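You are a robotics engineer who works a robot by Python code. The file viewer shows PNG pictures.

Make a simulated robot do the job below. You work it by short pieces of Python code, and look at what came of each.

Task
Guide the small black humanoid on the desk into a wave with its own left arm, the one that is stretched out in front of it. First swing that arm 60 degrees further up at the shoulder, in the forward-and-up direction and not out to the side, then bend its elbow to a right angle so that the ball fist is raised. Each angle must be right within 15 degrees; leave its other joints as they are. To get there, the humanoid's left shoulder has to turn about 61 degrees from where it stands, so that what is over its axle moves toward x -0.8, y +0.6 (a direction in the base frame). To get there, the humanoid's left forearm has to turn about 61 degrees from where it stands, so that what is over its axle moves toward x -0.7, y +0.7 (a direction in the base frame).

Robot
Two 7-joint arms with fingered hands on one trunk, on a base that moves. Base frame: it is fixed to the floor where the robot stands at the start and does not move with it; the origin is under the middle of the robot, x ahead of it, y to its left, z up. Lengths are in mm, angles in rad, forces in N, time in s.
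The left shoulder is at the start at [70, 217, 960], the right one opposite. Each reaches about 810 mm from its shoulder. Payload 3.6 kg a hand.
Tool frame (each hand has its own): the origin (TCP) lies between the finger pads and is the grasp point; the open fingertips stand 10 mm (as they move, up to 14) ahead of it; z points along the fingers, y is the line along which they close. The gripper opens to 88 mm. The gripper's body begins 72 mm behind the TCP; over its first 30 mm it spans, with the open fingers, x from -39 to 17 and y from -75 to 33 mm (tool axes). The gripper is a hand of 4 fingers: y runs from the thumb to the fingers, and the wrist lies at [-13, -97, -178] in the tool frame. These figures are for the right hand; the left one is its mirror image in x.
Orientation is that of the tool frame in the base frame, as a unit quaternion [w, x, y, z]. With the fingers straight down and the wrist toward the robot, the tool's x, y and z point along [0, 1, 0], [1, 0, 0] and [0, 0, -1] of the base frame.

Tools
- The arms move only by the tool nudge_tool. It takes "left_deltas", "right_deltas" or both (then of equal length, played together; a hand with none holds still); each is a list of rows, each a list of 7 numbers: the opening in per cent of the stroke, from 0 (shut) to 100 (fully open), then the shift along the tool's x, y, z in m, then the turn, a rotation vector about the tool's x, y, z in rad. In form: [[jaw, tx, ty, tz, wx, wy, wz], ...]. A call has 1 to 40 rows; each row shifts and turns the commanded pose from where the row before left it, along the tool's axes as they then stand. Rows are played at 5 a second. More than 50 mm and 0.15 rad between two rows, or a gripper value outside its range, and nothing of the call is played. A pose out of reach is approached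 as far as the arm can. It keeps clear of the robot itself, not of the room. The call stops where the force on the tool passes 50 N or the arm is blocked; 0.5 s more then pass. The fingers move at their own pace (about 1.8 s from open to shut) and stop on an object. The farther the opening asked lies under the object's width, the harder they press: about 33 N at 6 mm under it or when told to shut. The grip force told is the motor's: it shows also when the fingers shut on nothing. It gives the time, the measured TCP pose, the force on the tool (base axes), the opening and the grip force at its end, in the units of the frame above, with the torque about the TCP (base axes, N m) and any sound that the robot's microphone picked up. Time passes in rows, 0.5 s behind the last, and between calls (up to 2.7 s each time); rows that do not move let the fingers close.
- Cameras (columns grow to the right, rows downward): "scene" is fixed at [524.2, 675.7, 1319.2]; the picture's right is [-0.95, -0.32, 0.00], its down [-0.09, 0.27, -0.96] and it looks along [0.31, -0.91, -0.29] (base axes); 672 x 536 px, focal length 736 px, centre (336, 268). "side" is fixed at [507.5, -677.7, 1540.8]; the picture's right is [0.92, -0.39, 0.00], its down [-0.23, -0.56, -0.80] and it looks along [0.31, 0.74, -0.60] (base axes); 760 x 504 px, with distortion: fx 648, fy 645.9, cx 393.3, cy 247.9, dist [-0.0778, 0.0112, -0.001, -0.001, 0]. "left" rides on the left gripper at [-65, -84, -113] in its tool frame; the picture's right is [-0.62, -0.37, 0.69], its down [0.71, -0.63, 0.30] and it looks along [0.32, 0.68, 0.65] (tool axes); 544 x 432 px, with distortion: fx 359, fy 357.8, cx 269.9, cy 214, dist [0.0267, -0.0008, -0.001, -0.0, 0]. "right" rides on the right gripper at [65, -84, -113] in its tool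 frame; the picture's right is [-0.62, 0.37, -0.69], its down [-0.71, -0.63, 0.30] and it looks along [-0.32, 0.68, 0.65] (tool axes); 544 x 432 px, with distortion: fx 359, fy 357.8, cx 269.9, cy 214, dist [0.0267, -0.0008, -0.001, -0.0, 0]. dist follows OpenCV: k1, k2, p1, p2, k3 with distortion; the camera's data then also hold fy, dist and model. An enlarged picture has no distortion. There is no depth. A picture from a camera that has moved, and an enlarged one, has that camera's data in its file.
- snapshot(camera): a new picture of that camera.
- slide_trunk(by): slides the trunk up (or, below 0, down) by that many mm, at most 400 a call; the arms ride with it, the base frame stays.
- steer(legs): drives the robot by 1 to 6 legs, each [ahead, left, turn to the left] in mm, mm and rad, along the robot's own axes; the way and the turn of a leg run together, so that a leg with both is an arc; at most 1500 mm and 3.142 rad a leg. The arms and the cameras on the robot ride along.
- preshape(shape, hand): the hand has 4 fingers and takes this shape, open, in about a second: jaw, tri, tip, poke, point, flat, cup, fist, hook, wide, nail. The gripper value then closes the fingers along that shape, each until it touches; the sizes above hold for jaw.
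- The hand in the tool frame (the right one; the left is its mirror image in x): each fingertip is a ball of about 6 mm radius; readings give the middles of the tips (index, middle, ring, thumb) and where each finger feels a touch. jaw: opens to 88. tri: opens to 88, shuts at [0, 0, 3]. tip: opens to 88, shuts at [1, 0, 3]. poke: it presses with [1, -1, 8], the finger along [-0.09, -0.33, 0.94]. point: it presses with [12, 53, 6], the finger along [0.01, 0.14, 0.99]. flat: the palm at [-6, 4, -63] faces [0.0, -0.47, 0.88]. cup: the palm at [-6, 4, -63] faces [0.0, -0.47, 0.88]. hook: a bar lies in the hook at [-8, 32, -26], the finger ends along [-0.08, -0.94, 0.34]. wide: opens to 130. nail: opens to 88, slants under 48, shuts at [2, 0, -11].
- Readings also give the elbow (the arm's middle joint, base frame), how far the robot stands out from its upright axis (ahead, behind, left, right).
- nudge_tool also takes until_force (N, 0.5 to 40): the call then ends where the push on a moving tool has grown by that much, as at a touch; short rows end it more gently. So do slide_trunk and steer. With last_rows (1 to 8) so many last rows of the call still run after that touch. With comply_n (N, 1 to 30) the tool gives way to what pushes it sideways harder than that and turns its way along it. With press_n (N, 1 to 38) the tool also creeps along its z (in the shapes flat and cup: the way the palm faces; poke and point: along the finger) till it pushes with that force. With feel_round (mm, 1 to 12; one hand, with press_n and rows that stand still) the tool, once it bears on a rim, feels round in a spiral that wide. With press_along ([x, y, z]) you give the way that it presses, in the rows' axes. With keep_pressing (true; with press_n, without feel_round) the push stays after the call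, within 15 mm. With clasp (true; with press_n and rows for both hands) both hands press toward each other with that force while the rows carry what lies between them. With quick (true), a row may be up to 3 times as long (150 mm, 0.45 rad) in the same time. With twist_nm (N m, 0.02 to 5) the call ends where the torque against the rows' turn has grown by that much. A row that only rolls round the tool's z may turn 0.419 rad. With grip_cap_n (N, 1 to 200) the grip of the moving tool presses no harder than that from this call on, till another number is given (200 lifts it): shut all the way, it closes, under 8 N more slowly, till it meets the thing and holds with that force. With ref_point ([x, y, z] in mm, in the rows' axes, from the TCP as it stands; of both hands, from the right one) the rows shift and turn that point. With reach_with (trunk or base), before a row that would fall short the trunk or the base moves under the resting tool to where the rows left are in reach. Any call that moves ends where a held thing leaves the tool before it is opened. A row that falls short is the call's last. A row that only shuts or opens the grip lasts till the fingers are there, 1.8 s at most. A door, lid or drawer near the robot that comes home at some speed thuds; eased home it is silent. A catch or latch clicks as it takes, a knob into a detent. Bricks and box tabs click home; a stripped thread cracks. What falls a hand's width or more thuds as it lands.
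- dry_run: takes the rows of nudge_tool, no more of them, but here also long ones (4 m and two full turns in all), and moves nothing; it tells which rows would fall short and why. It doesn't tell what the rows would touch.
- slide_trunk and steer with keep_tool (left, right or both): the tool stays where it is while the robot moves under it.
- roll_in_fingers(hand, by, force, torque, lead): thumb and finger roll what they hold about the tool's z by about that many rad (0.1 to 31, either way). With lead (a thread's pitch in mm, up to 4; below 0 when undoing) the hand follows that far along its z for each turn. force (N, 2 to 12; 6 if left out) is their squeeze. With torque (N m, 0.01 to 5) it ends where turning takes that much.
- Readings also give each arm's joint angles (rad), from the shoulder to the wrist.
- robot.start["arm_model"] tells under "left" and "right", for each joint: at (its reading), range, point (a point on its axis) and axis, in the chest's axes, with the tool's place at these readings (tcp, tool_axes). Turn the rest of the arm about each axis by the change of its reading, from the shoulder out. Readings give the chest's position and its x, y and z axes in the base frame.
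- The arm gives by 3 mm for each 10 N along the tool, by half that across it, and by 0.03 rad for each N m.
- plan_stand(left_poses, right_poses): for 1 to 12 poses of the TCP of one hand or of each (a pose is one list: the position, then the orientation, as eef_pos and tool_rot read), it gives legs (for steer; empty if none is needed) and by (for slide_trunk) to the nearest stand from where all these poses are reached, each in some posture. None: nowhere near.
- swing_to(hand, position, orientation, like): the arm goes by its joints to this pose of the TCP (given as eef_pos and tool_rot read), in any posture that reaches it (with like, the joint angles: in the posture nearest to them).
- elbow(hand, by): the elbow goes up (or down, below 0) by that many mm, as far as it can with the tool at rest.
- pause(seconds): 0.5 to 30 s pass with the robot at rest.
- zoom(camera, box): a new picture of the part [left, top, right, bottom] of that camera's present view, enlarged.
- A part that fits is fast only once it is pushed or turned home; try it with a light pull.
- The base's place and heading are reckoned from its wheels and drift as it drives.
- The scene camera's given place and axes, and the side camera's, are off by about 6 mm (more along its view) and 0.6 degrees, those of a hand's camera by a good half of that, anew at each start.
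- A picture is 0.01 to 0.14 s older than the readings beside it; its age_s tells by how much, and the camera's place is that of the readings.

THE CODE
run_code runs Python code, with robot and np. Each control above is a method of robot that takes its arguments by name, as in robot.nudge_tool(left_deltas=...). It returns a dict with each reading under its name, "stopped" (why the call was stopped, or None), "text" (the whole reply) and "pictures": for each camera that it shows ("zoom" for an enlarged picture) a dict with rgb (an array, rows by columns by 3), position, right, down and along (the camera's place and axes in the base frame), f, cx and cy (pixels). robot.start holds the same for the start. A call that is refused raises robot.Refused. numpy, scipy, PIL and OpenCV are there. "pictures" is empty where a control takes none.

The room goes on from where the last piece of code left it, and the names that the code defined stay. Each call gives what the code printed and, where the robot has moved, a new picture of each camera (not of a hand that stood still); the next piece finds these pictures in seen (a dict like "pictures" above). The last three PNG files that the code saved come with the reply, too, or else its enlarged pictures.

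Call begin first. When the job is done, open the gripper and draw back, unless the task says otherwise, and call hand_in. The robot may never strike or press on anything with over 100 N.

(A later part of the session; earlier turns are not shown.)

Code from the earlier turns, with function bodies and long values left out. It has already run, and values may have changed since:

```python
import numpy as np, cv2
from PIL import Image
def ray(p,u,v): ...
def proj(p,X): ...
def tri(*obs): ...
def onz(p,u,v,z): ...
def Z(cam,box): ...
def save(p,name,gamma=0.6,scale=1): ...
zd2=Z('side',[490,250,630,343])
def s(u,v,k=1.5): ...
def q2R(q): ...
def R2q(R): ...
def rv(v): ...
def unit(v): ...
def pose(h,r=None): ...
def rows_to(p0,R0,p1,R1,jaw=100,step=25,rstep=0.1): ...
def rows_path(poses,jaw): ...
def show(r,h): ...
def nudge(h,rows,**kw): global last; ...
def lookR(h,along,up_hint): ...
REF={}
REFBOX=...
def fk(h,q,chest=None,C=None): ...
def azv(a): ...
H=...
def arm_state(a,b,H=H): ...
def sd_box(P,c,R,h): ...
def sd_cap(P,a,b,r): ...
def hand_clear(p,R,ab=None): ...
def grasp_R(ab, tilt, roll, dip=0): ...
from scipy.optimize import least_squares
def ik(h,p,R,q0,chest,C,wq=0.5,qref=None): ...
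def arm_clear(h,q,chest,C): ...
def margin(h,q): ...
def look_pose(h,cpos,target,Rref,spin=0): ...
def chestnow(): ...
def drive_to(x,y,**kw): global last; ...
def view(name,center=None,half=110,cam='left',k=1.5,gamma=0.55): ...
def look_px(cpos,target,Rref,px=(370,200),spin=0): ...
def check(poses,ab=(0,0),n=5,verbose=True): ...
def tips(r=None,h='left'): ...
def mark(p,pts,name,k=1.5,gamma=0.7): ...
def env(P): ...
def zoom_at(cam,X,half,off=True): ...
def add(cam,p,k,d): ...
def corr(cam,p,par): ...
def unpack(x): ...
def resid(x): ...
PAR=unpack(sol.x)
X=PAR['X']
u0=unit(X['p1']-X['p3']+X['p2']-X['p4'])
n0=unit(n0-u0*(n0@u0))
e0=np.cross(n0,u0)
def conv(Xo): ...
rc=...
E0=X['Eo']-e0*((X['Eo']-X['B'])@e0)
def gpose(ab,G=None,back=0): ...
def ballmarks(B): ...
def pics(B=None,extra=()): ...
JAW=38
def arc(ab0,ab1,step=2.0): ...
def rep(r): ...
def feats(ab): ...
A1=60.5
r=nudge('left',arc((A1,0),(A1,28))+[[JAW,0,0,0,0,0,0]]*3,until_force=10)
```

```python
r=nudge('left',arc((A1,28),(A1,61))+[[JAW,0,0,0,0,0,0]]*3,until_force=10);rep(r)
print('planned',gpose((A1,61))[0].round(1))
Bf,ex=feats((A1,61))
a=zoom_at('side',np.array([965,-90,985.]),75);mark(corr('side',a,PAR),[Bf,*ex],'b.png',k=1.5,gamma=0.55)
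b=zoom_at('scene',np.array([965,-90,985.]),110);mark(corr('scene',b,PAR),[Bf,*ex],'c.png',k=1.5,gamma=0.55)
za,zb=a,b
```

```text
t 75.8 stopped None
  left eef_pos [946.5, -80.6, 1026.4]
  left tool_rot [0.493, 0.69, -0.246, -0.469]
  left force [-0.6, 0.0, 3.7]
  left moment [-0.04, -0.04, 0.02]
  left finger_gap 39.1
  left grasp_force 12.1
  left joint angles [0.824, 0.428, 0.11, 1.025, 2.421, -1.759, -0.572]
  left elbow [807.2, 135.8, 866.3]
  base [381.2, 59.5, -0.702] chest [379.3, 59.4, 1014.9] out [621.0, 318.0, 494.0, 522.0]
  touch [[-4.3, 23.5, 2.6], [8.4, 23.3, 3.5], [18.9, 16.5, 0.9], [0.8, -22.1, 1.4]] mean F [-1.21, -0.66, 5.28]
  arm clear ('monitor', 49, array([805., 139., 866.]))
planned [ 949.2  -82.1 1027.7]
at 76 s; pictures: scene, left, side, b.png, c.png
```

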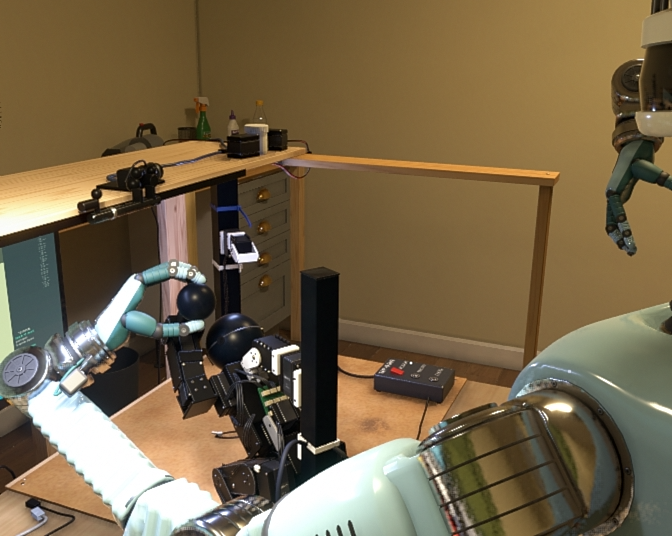

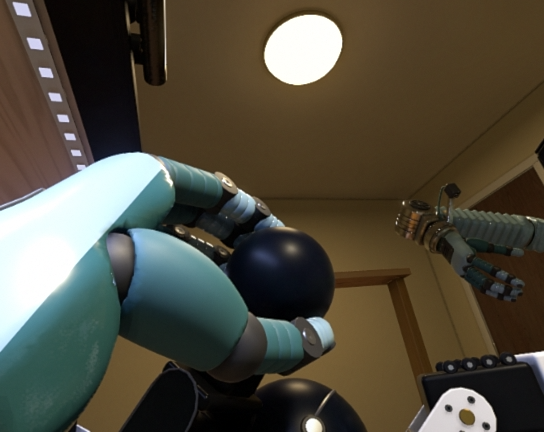

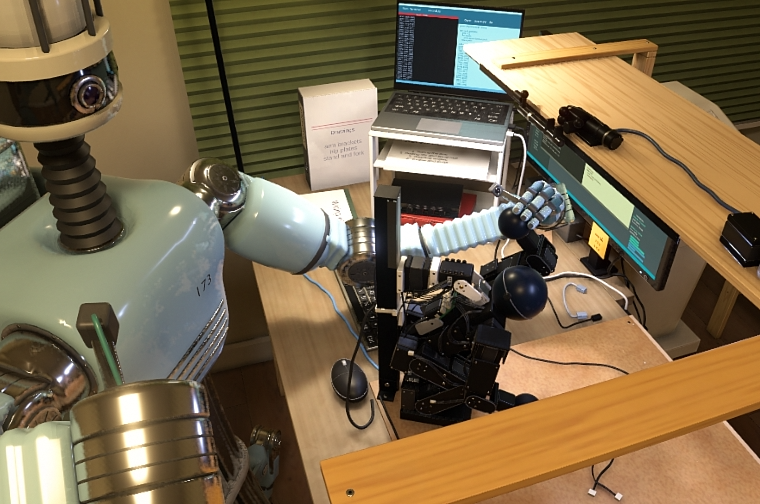

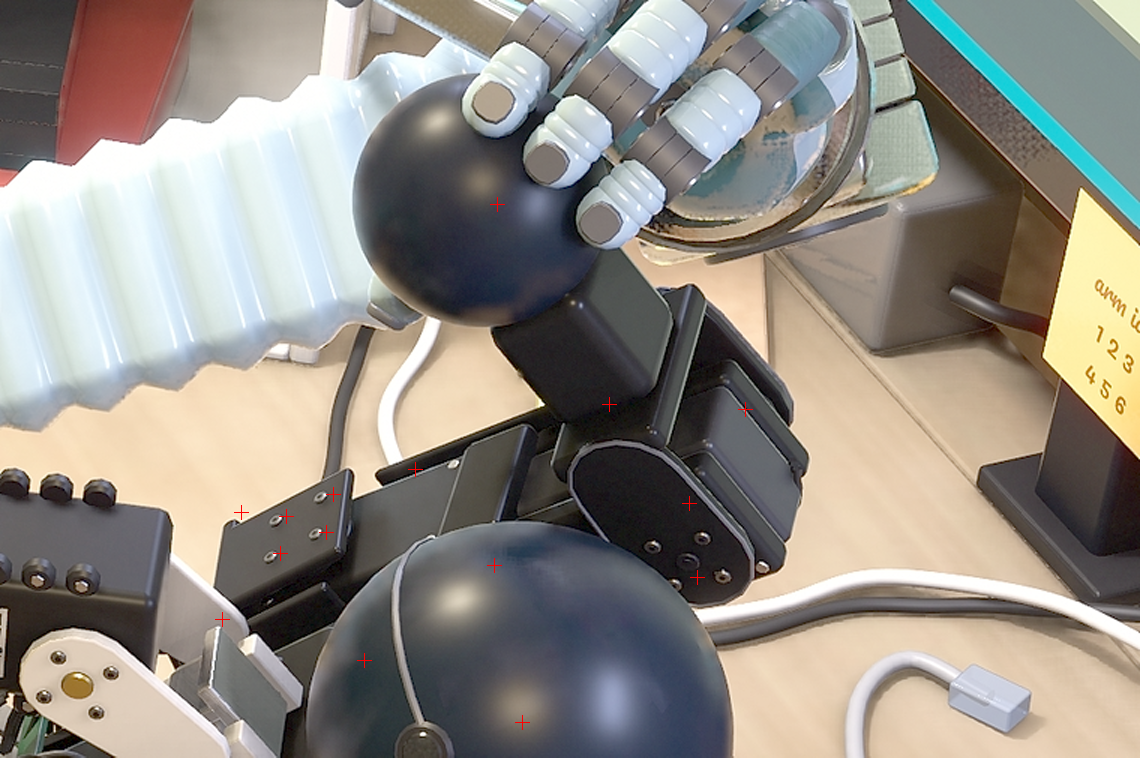

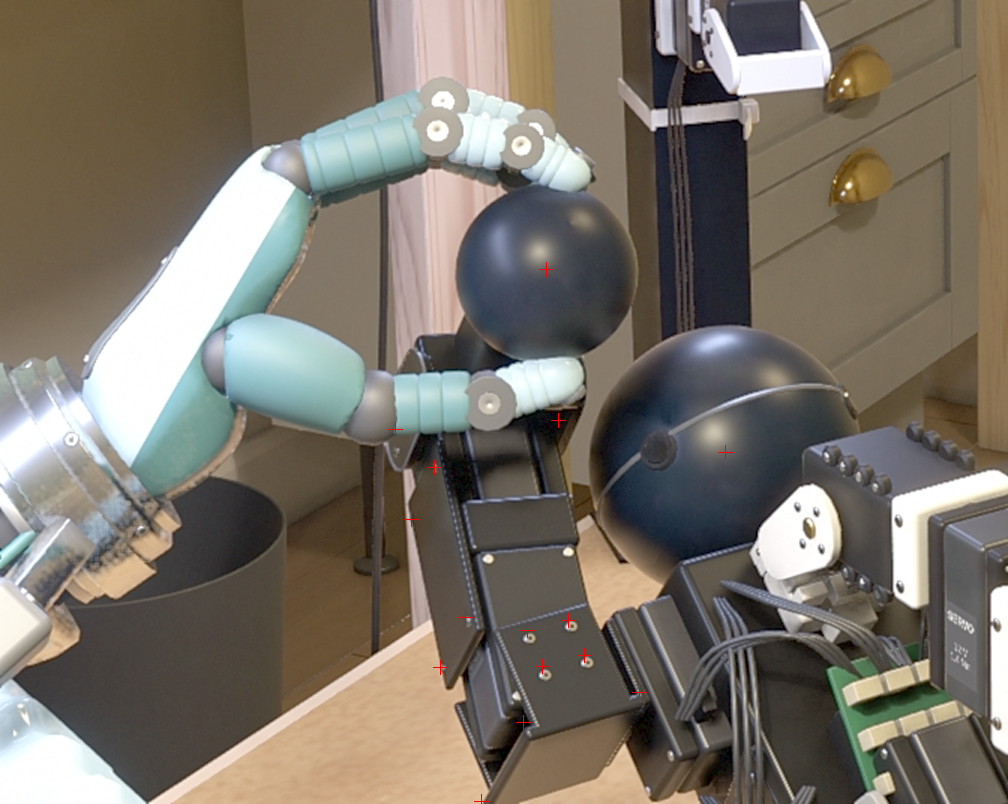

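```python
p,R=pose('left')
r=nudge('left',rows_to(p,R,p+np.array([0.3,-0.2,1.2]),R,jaw=JAW)+[[JAW,0,0,0,0,0,0]]*4);rep(r)
def cmp(key,name):
    c,b=REFBOX[key];n=Z(c,b)
    g0_=cv2.cvtColor(REF[key]['rgb'],cv2.COLOR_RGB2GRAY)/255.;g1_=cv2.cvtColor(n['rgb'],cv2.COLOR_RGB2GRAY)/255.
    im=(255*np.stack([g0_,g1_,g1_],-1)**0.5).astype(np.uint8)
    Image.fromarray(cv2.resize(im,None,fx=1.5,fy=1.5,interpolation=cv2.INTER_CUBIC)).save(name);return n
_=cmp('sd_all','a.png');_=cmp('sd_low','b.png');_=cmp('sc_all','c.png')
```

```text
t 76.9 stopped None
  left eef_pos [946.7, -80.7, 1026.6]
  left tool_rot [0.493, 0.69, -0.246, -0.469]
  left force [-1.5, -0.5, 4.3]
  left moment [-0.07, 0.03, -0.01]
  left finger_gap 39.0
  left grasp_force 11.9
  left joint angles [0.826, 0.428, 0.11, 1.026, 2.421, -1.759, -0.572]
  left elbow [807.2, 135.8, 866.3]
  base [381.2, 59.5, -0.702] chest [379.5, 59.3, 1014.9] out [621.0, 318.0, 494.0, 522.0]
  touch [[-4.4, 22.9, 2.6], [8.5, 23.2, 3.4], [17.8, 16.7, -0.9], [1.3, -22.8, 2.4]] mean F [-1.27, -0.21, 3.07]
  arm clear ('monitor', 48, array([805., 138., 866.]))
at 77 s; pictures: scene, side, a.png, b.png, c.png
```

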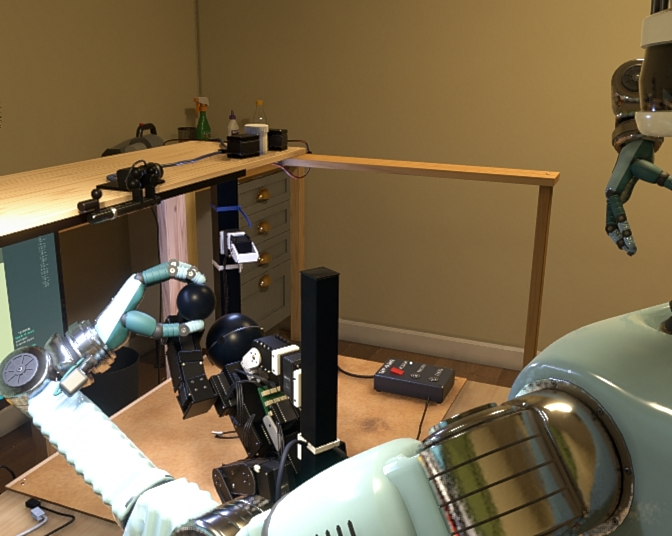

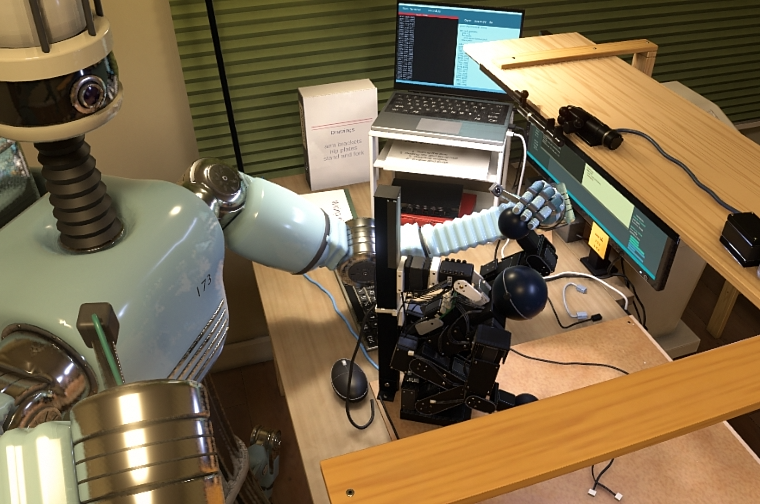

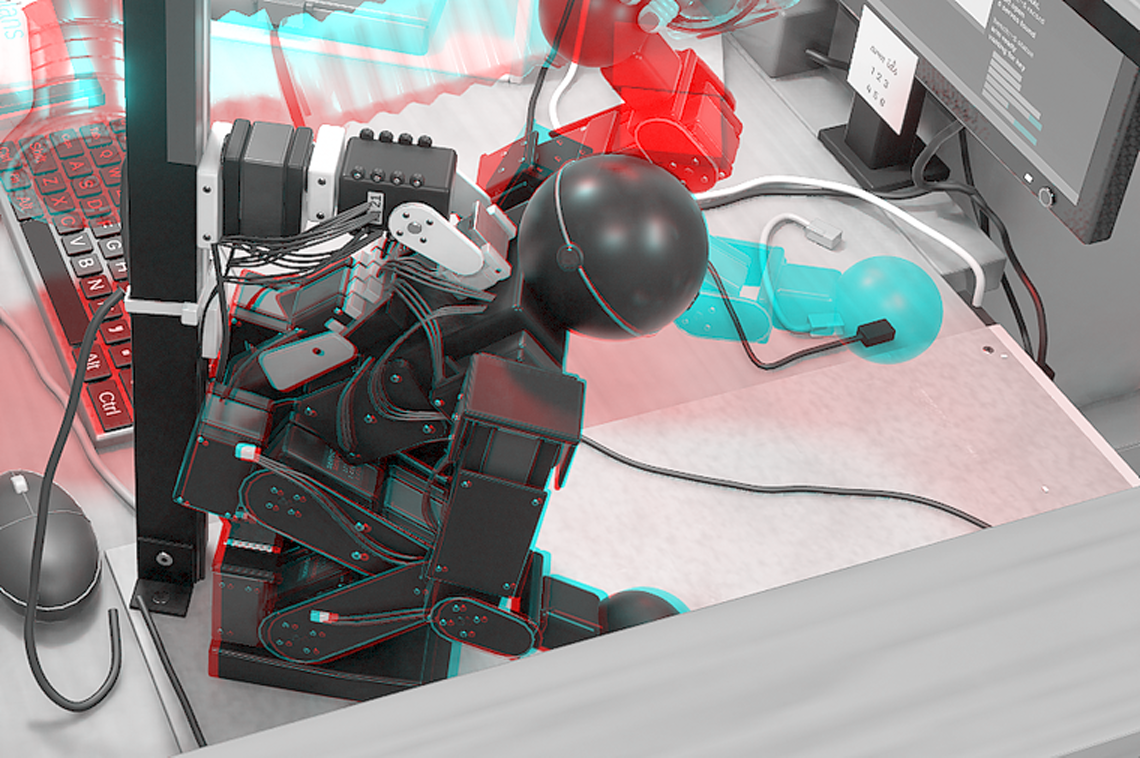

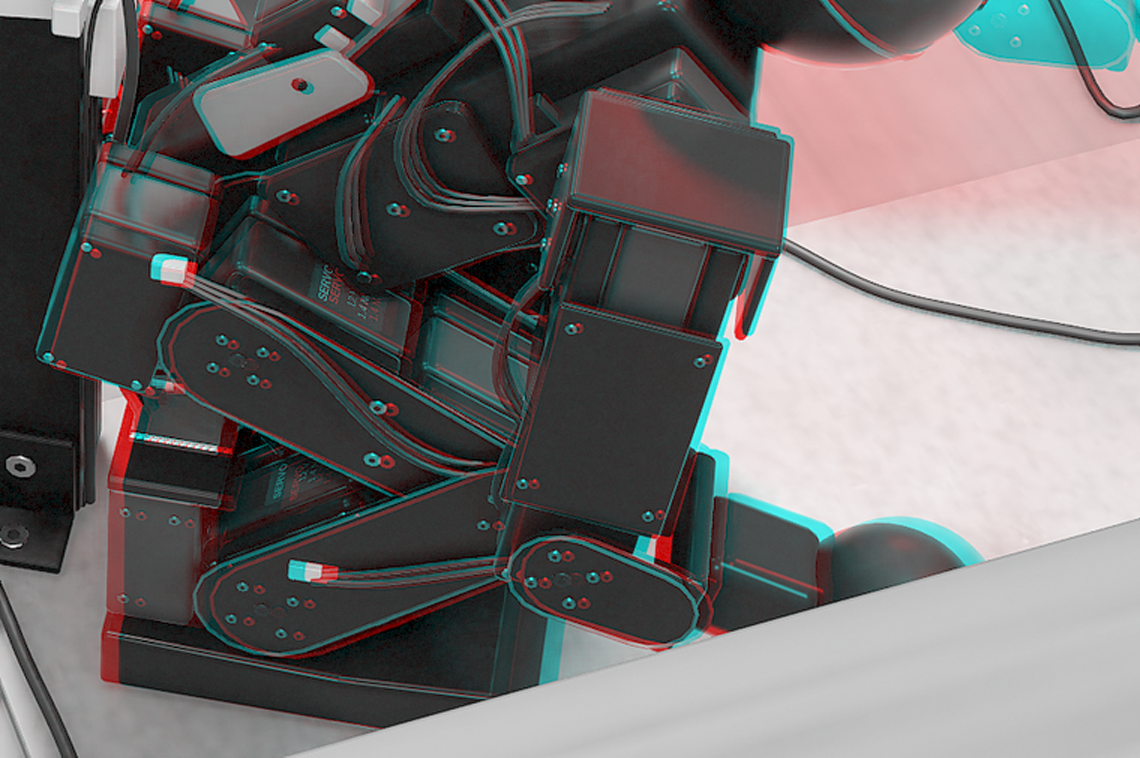

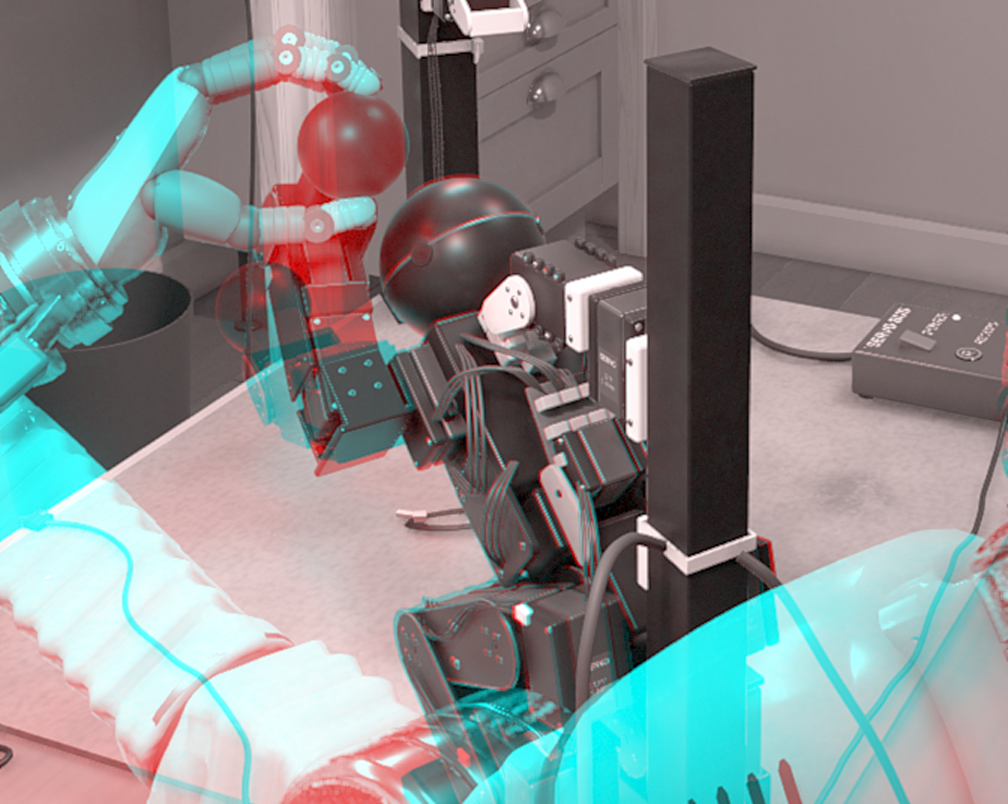

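```python
def body_shift():
    n=Z(*REFBOX['sd_low']);g=lambda im:(cv2.cvtColor(im,cv2.COLOR_RGB2GRAY)/255.).astype(np.float32)**0.5
    A,B_=g(REF['sd_low']['rgb']),g(n['rgb']);out={}
    for nm,(x0,y0,x1,y1) in dict(ankle=(150,375,235,430),hip=(130,215,215,270),relbow=(350,360,430,410),rsh=(390,70,500,150)).items():
        m=cv2.matchTemplate(B_[y0-25:y1+25,x0-25:x1+25],A[y0:y1,x0:x1],cv2.TM_CCOEFF_NORMED);_,v,_,loc=cv2.minMaxLoc(m)
        out[nm]=(round((loc[0]-25)*1050/n['f'],1),round((loc[1]-25)*1050/n['f'],1),round(v,2))
    return out
print(body_shift())
for i in range(3):
    p,R=pose('left')
    r=nudge('left',rows_to(p,R,p+np.array([0.3,-0.2,1.5]),R,jaw=JAW)+[[JAW,0,0,0,0,0,0]]*4)
    print(r['left_eef_pos'],r['left_mean force'],body_shift())
    if r['left_mean force'][2]<-2.5: break
```

```text
{'ankle': (-4.3, -0.4, 0.94), 'hip': (-3.2, -1.2, 0.91), 'relbow': (-3.5, 0.0, 0.84), 'rsh': (-0.8, 0.8, 0.4)}
[949.2, -81.5, 1027.6] [-1.74, -0.17, 1.49] {'ankle': (-4.3, -0.4, 0.95), 'hip': (-3.2, -1.2, 0.91), 'relbow': (-3.5, 0.0, 0.84), 'rsh': (-0.8, 0.8, 0.39)}
[949.5, -82.5, 1027.7] [-1.38, -0.02, -0.39] {'ankle': (-4.3, -0.4, 0.96), 'hip': (-3.2, -1.2, 0.91), 'relbow': (-3.9, 0.0, 0.84), 'rsh': (-0.8, 0.8, 0.39)}
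[949.6, -82.7, 1028.2] [-0.91, 0.03, -2.84] {'ankle': (-4.3, -0.4, 0.95), 'hip': (-3.2, -1.2, 0.91), 'relbow': (-3.9, 0.0, 0.84), 'rsh': (-0.8, 0.8, 0.4)}
at 80 s; pictures: scene, side, 124_zoom.png, 126_zoom.png, 128_zoom.png
```

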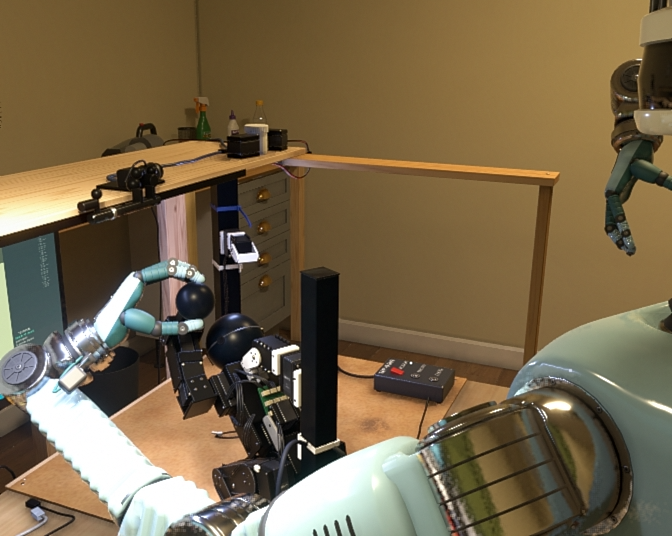

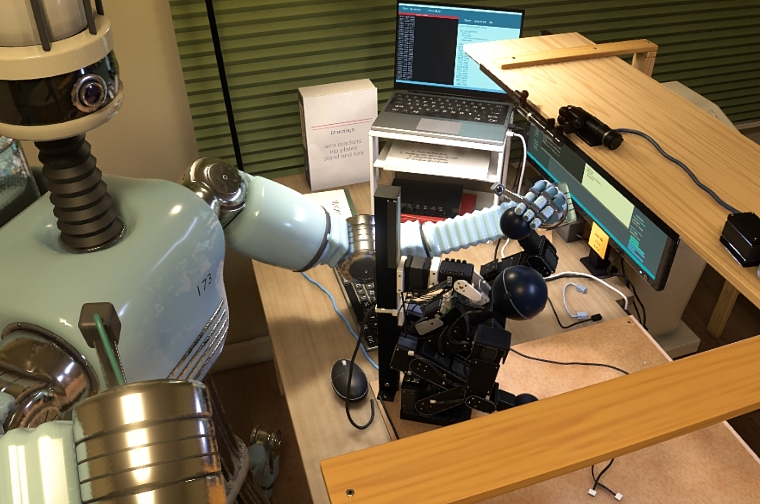

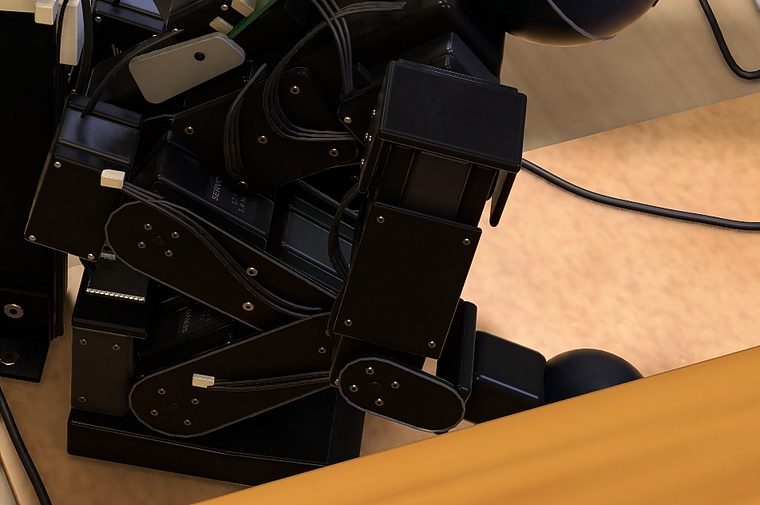

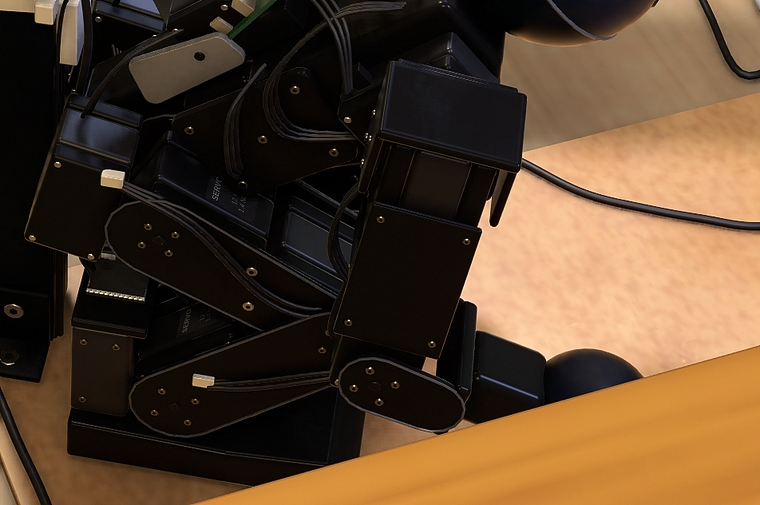

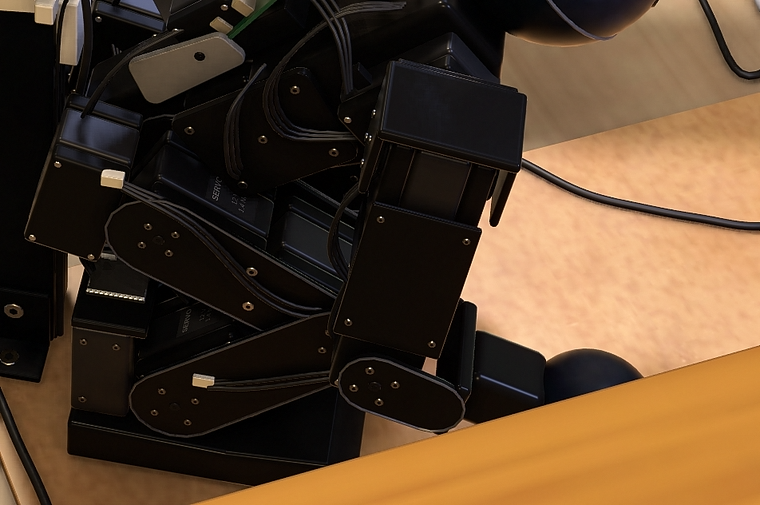

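```python
p,R=pose('left')
r=nudge('left',rows_to(p,R,p+np.array([-0.3,0,-1.3]),R,jaw=JAW)+[[JAW,0,0,0,0,0,0]]*4);print(r['left_mean force'])
r=nudge('left',[[55,0,0,0,0,0,0]]*2+[[70,0,0,0,0,0,0]]*2+[[85,0,0,0,0,0,0]]*3);rep(r)
p,R=pose('left')
out1=(p+75*unit([0.17,0.96,0.2]),R)
check([pose('left'),out1],ab=(62,61),n=4)
print({k:round(v) for k,v in hand_clear(*out1,(62,61)).items()})
```

```text
[0.04, -0.03, -1.16]
t 84.3 stopped None
  left eef_pos [949.6, -82.6, 1025.6]
  left tool_rot [0.493, 0.691, -0.243, -0.47]
  left force [0.8, 0.5, 0.2]
  left moment [0.01, 0.03, 0.05]
  left finger_gap 76.4
  left grasp_force 0.1
  left joint angles [0.833, 0.443, 0.077, 1.011, 2.443, -1.751, -0.585]
  left elbow [807.4, 136.8, 870.1]
  base [381.2, 59.5, -0.702] chest [379.3, 56.4, 1016.5] out [623.0, 318.0, 494.0, 522.0]
  touch None mean F [0.13, 0.07, 0.15]
  arm clear ('monitor', 47, array([807., 138., 870.]))
[ 953.  -65. 1029.] fore 32 | err 0 [ 0.81  0.47  0.1   1.03  2.47 -1.77 -0.56] (0.24, 6) ('monitor', 45, array([808., 148., 869.]))
[ 956.  -46. 1033.] shelf 43 | err 0 [ 0.8   0.5   0.13  1.04  2.49 -1.79 -0.53] (0.22, 6) ('monitor', 43, array([809., 157., 869.]))
[ 959.  -28. 1037.] shelf 39 | err 0 [ 0.79  0.53  0.15  1.05  2.51 -1.8  -0.51] (0.2, 6) ('monitor', 41, array([810., 165., 870.]))
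[ 962.  -10. 1041.] shelf 35 | err 0 [ 0.78  0.56  0.17  1.05  2.53 -1.82 -0.48] (0.19, 6) ('monitor', 40, array([811., 174., 872.]))
{'monitor': 39, 'shelf': 35, 'rod': 38, 'post': 180, 'stand': 84, 'desk': 165, 'head': 122, 'torso': 115, 'mount': 139, 'upper': 84, 'fore': 76}
at 84 s; pictures: scene, left, side
```

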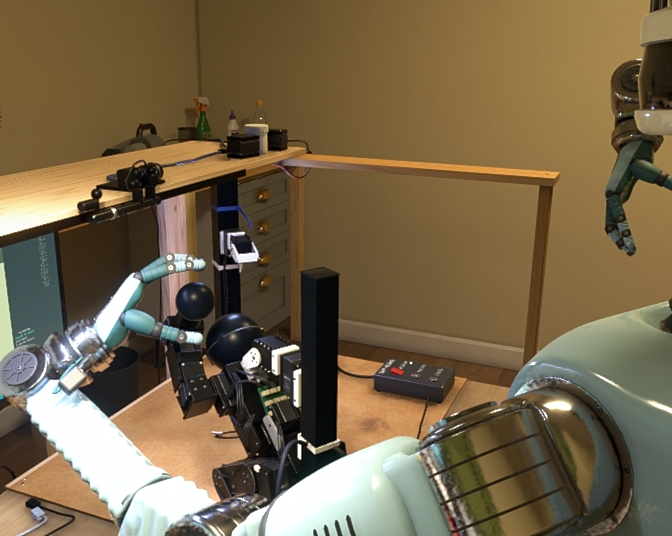

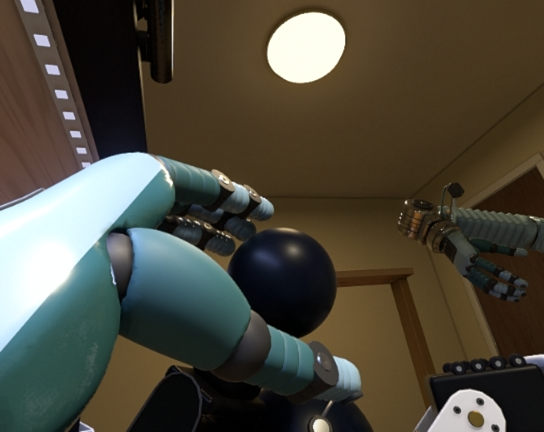

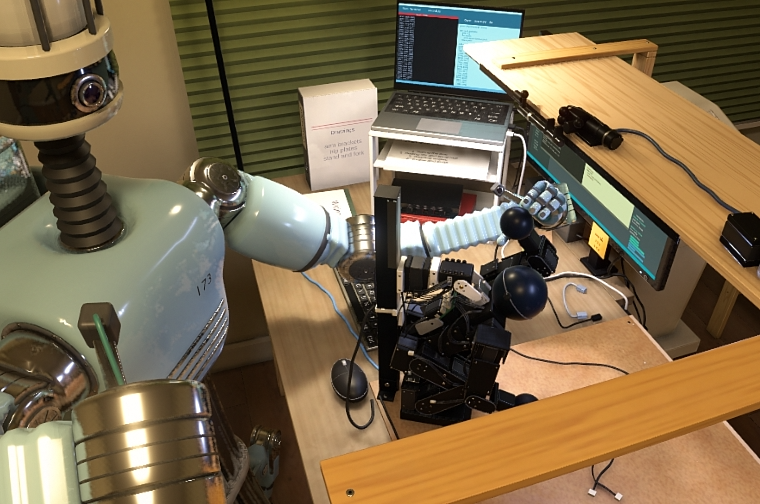

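```python
r=nudge('left',rows_to(*pose('left'),*out1,jaw=85,step=6),until_force=3);rep(r)
P4=look_px(np.array([1075,85,985.]),[968,-88,975],grasp_R((0,0),20,40,5),px=(370,190))
print(P4[0].round(),(P4[0]+P4[1]@[13,-97,-178]).round())
check([pose('left'),P4],ab=(62,61),n=6)
```

```text
t 87.8 stopped None
  left eef_pos [963.2, -9.4, 1043.1]
  left tool_rot [0.493, 0.691, -0.243, -0.47]
  left force [-0.4, 0.5, 0.7]
  left moment [-0.03, -0.01, 0.02]
  left finger_gap 76.4
  left grasp_force 0.0
  left joint angles [0.784, 0.548, 0.185, 1.052, 2.517, -1.819, -0.473]
  left elbow [813.0, 172.4, 873.2]
  base [381.2, 59.5, -0.702] chest [379.3, 56.4, 1016.5] out [587.0, 318.0, 558.0, 522.0]
  touch None mean F None
  arm clear ('monitor', 40, array([811., 171., 871.]))
[965. -17. 946.] [1066.  156.  912.]
[ 964.  -11. 1027.] fore 50 | err 0 [ 0.67  0.6   0.16  1.13  2.53 -1.72 -0.23] (0.29, 6) ('monitor', 52, array([801., 194., 857.]))
[ 964.  -12. 1011.] fore 26 | err 0 [ 0.56  0.66  0.13  1.21  2.54 -1.63  0.01] (0.32, 5) ('desk', 53, array([791., 220., 848.]))
[964. -13. 995.] upper 18 | err 0 [ 0.46  0.74  0.1   1.27  2.55 -1.55  0.25] (0.32, 5) ('desk', 52, array([783., 247., 848.]))
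[965. -15. 978.] upper 6 | err 0 [ 0.38  0.83  0.05  1.32  2.55 -1.5   0.5 ] (0.31, 5) ('stand', 53, array([779., 272., 855.]))
[965. -16. 962.] upper 2 | err 0 [ 0.33  0.93 -0.    1.35  2.56 -1.47  0.75] (0.3, 5) ('stand', 50, array([778., 293., 868.]))
[965. -17. 946.] upper 6 | err 0 [ 0.32  1.01 -0.08  1.36  2.57 -1.48  1.  ] (0.3, 5) ('stand', 47, array([781., 307., 884.]))
at 88 s; pictures: scene, left, side
```

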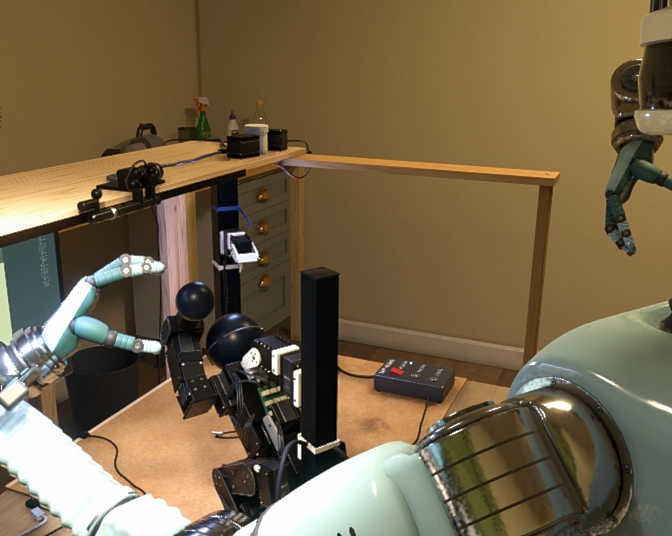

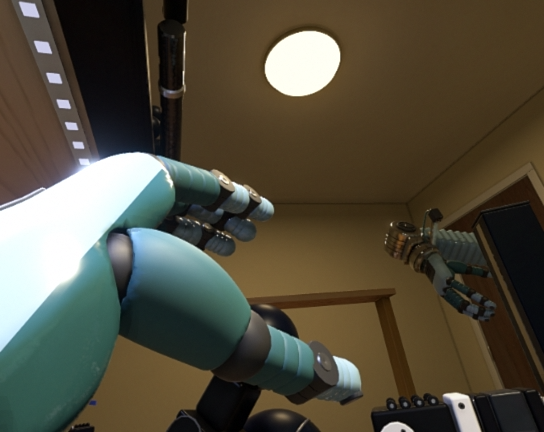

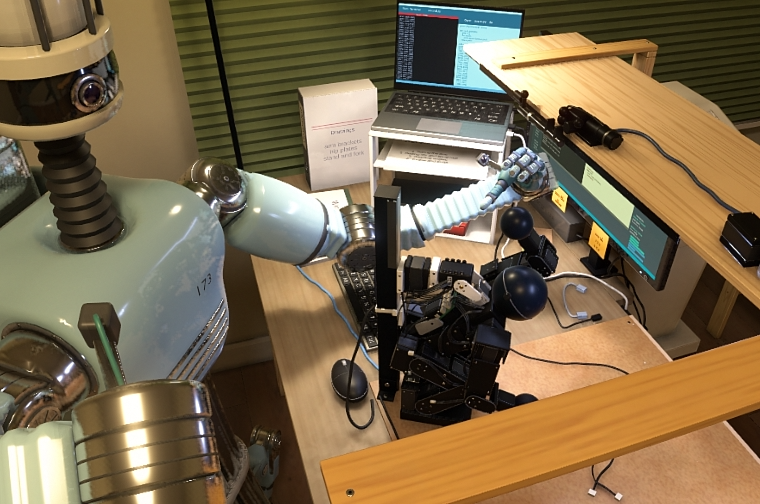

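```python
za=zoom_at('side',np.array([965,-90,985.]),75);save(za,'a.png',0.5,1.5)
zb=zoom_at('scene',np.array([962,-85,972.]),95);save(zb,'b.png',0.5,1.5)
p,R=pose('left')
out2=(np.array([935,55,1035.]),R)
P4=look_px(np.array([1015,155,1030.]),[968,-88,975],grasp_R((0,0),20,40,5),px=(370,190))
print(P4[0].round(),(P4[0]+P4[1]@[13,-97,-178]).round())
check([pose('left'),out2,P4],ab=(62,61),n=5)
```

```text
[952.  29. 966.] [986. 229. 965.]
[ 958.    3. 1041.] shelf 35 | err 0 [ 0.74  0.57  0.22  1.1   2.54 -1.82 -0.45] (0.19, 6) ('monitor', 46, array([807., 181., 865.]))
[ 952.   16. 1040.] shelf 39 | err 0 [ 0.69  0.58  0.25  1.15  2.56 -1.82 -0.43] (0.19, 6) ('monitor', 52, array([802., 189., 858.]))
[ 946.   29. 1038.] shelf 44 | err 0 [ 0.64  0.59  0.28  1.2   2.58 -1.82 -0.41] (0.19, 6) ('stand', 48, array([797., 198., 852.]))
[ 941.   42. 1037.] stand 38 | err 0 [ 0.6   0.6   0.32  1.24  2.6  -1.82 -0.39] (0.19, 6) ('stand', 38, array([792., 206., 847.]))
[ 935.   55. 1035.] stand 29 | err 0 [ 0.55  0.61  0.36  1.28  2.62 -1.82 -0.38] (0.19, 6) ('stand', 29, array([787., 214., 842.]))
[ 938.   50. 1021.] stand 27 | err 0 [ 0.35  0.65  0.39  1.41  2.61 -1.62 -0.13] (0.25, 5) ('stand', 27, array([762., 249., 824.]))
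[ 942.   45. 1007.] stand 27 | err 0 [ 0.14  0.72  0.43  1.54  2.58 -1.44  0.15] (0.28, 5) ('desk', 26, array([738., 288., 821.]))
[945.  39. 993.] stand 28 | err 0 [-0.06  0.81  0.49  1.66  2.54 -1.28  0.45] (0.32, 5) ('stand', 28, array([719., 328., 834.]))
[948.  34. 980.] stand 31 | err 0 [-0.26  0.92  0.56  1.75  2.48 -1.18  0.8 ] (0.38, 5) ('stand', 31, array([710., 363., 861.]))
[952.  29. 966.] stand 34 | err 0 [-0.42  1.05  0.65  1.8   2.41 -1.15  1.18] (0.45, 5) ('stand', 34, array([712., 386., 895.]))
at 88 s; pictures: a.png, b.png
```

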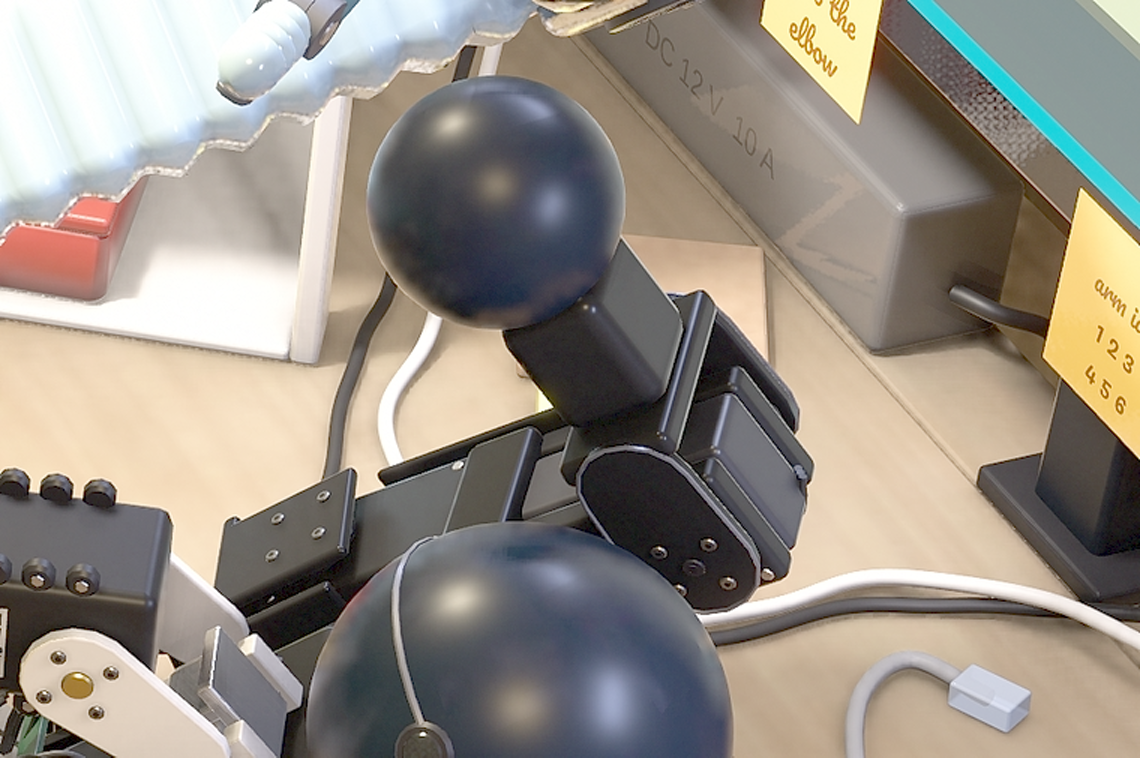

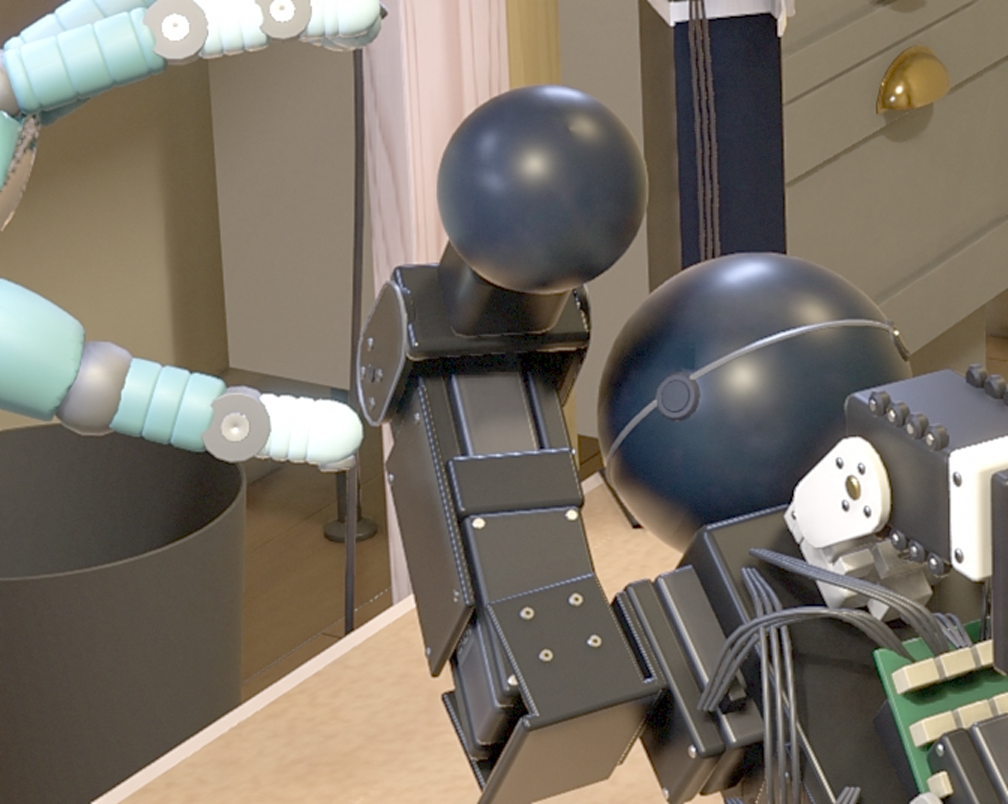

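```python
cb,ca=corr('scene',zb,PAR),corr('side',za,PAR)
o1,d1=ray(cb,*s(853,487));o2,d2=ray(ca,*s(77,684))
so=np.linalg.solve(np.stack([d1,-d2,-H['l']],1),o2-o1);M=o1+so[0]*d1;print('mount axle',M.round(),so[2].round())
X['Ei']=tri((corr('side',zd2,PAR),*s(441,508)),({'position':X['Eo'],'along':-e0,'right':u0,'down':n0,'f':1,'cx':0,'cy':0},0,0))[0]
def model(x,n):
    t,a,ro,b=np.radians(x);P=X[n]
    if n=='B': P=E0+rv(-e0*b)@(P-E0)
    if n in('B','Eo','Ei','p1','p2','p3','p4'): P=rc+rv(n0*ro)@(P-rc)
    if n!='Hd': P=rc+rv(-H['l']*a)@(P-rc)
    return M+rv(H['l']*t)@(P-M)
FO=[(cb,n,s(*uv)) for n,uv in dict(B=(543,189),Eo=(371,372),p2=(416,417),p4=(456,596),p1=(391,478),p3=(428,652),r1=(545,655),r2=(528,612),r3=(576,599),r4=(594,640),Hd=(757,409)).items()]
FO+=[(ca,n,s(*uv)) for n,uv in dict(B=(496,202),Ei=(694,567),r1=(278,518),r2=(323,495),r3=(318,533),r4=(272,555)).items()]
def fitpose(FO):
    f=lambda x:np.concatenate([(proj(c,model(x,n))-uv)*np.linalg.norm(model(x,n)-c['position'])/c['f'] for c,n,uv in FO])
    so=least_squares(f,[1,60,0,61]);print('tilt, shoulder, roll, elbow change',so.x.round(1),'elbow total',round(28.8+so.x[3],1),'rms mm',np.sqrt((so.fun**2).mean()).round(2));return so.x
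xf=fitpose(FO)
out2=(np.array([940,42,1037.]),pose('left')[1])
r=nudge('left',rows_to(*pose('left'),*out2,jaw=85,step=8),until_force=4);rep(r)
last=robot.slide_trunk(by=30,keep_tool='left');show(last,'left')
check([pose('left'),P4],ab=(62,61),n=5)
```

```text
mount axle [874. -80. 965.] 37.0
tilt, shoulder, roll, elbow change [ 1.  62.4  0.8 59.7] elbow total 88.5 rms mm 0.51
t 90.4 stopped None
  left eef_pos [938.7, 41.9, 1036.2]
  left tool_rot [0.493, 0.691, -0.243, -0.47]
  left force [-1.3, -0.4, -0.6]
  left moment [0.0, 0.0, -0.04]
  left finger_gap 76.4
  left grasp_force 0.1
  left joint angles [0.585, 0.604, 0.305, 1.251, 2.615, -1.803, -0.401]
  left elbow [793.3, 211.1, 845.1]
  base [381.2, 59.5, -0.702] chest [379.2, 56.5, 1016.2] out [537.0, 318.0, 584.0, 522.0]
  touch None mean F None
  arm clear ('stand', 41, array([791., 208., 846.]))
t 91.6 stopped None
  left eef_pos [939.2, 41.5, 1035.8]
  left tool_rot [0.493, 0.691, -0.242, -0.47]
  left force [-0.4, -0.1, 0.6]
  left moment [0.03, -0.02, -0.01]
  left finger_gap 76.4
  left grasp_force 0.1
  left joint angles [0.546, 0.588, 0.305, 1.222, 2.606, -1.847, -0.454]
  left elbow [786.2, 213.1, 869.4]
  base [381.2, 59.5, -0.702] chest [380.1, 57.0, 1043.5] out [537.0, 318.0, 583.0, 521.0]
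[ 942.   39. 1022.] stand 34 | err 0 [ 0.34  0.64  0.34  1.36  2.6  -1.64 -0.2 ] (0.26, 5) ('stand', 34, array([760., 247., 848.]))
[ 944.   36. 1008.] stand 32 | err 0 [ 0.13  0.7   0.38  1.5   2.58 -1.45  0.07] (0.28, 5) ('stand', 32, array([735., 287., 844.]))
[947.  34. 994.] stand 31 | err 0 [-0.08  0.8   0.44  1.63  2.55 -1.29  0.38] (0.31, 5) ('stand', 32, array([716., 328., 857.]))
[949.  31. 980.] stand 32 | err 0 [-0.28  0.91  0.52  1.73  2.5  -1.17  0.72] (0.36, 5) ('stand', 32, array([707., 364., 885.]))
[952.  29. 966.] stand 34 | err 0 [-0.45  1.04  0.61  1.79  2.43 -1.13  1.1 ] (0.43, 5) ('stand', 34, array([708., 388., 920.]))
at 92 s; pictures: scene, right, left, side
```

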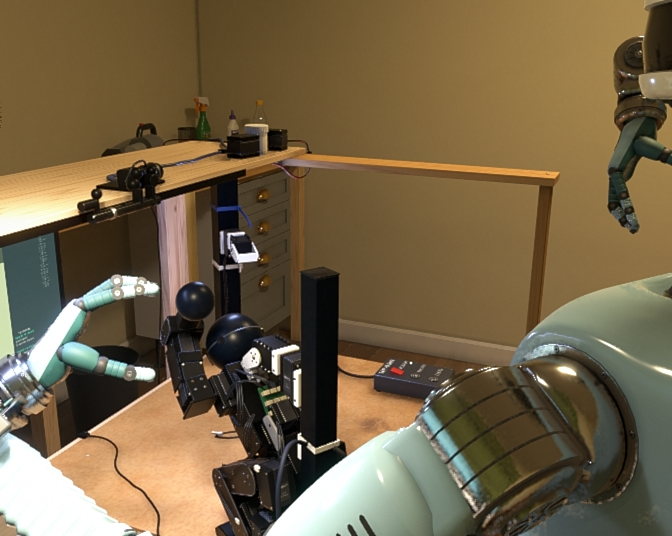

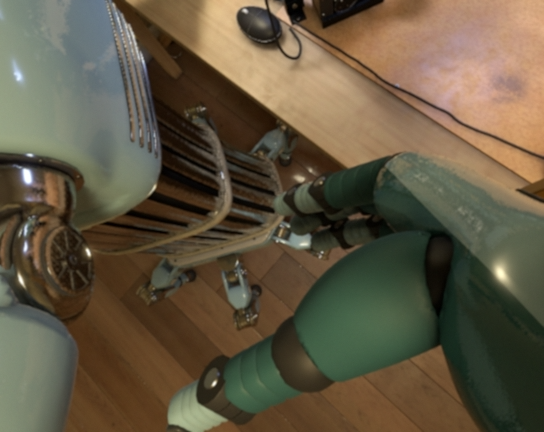

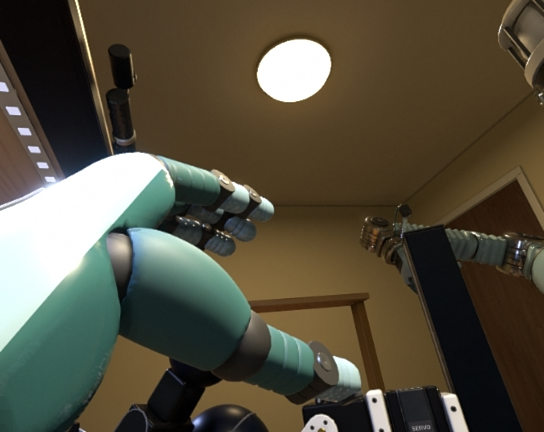

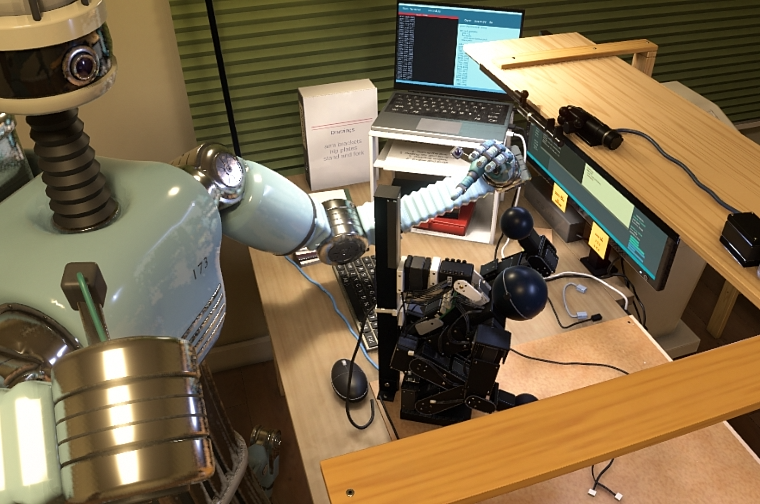

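```python
rows=rows_to(*pose('left'),*P4,jaw=100,step=10,rstep=0.07)
print(robot.dry_run(left_deltas=rows)['text'])
r=nudge('left',rows[:len(rows)//2],until_force=4);rep(r)
if r['stopped'] is None and arm_clear('left',r['left_joint angles'],*chestnow())[1]>20:
    r=nudge('left',rows_to(*pose('left'),*P4,jaw=100,step=10,rstep=0.07),until_force=4);rep(r)
v5=view('x.png',center=[968,-88,975],half=140,k=2,gamma=0.5)
mark(corr('left',v5,PAR),[model(xf,n) for n in('B','Eo','p1','p2','p3','p4','r1','r2','r3','r4','Hd')],'x.png',k=2,gamma=0.5)
```

```text
every row is in reach
left fingertips at the last pose, as now bent (base frame): [[975.0, -1.0, 942.0], [964.0, 2.0, 933.0], [957.0, 8.0, 922.0], [929.0, 51.0, 997.0]]
t 94.8 stopped None
  left eef_pos [944.1, 33.9, 1001.3]
  left tool_rot [-0.33, -0.597, -0.12, 0.721]
  left force [0.1, 0.8, 0.9]
  left moment [0.0, 0.01, 0.03]
  left finger_gap 82.2
  left grasp_force 0.2
  left joint angles [0.086, 0.648, 0.459, 1.569, 2.443, -1.415, 0.29]
  left elbow [721.6, 287.6, 834.9]
  base [381.2, 59.5, -0.702] chest [379.9, 58.3, 1046.1] out [518.0, 318.0, 581.0, 522.0]
  touch None mean F None
  arm clear ('stand', 33, array([722., 286., 836.]))
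t 98.1 stopped None
  left eef_pos [954.0, 29.0, 965.7]
  left tool_rot [-0.094, -0.371, -0.456, 0.804]
  left force [-0.9, 0.7, 0.1]
  left moment [-0.03, -0.01, -0.01]
  left finger_gap 82.2
  left grasp_force 0.1
  left joint angles [-0.326, 0.946, 0.574, 1.777, 2.306, -1.199, 1.159]
  left elbow [706.1, 375.0, 898.0]
  base [381.2, 59.5, -0.702] chest [380.0, 58.2, 1046.1] out [506.0, 318.0, 581.0, 522.0]
  touch None mean F None
  arm clear ('stand', 33, array([706., 373., 897.]))
at 98 s; pictures: scene, left, side, x.png
```

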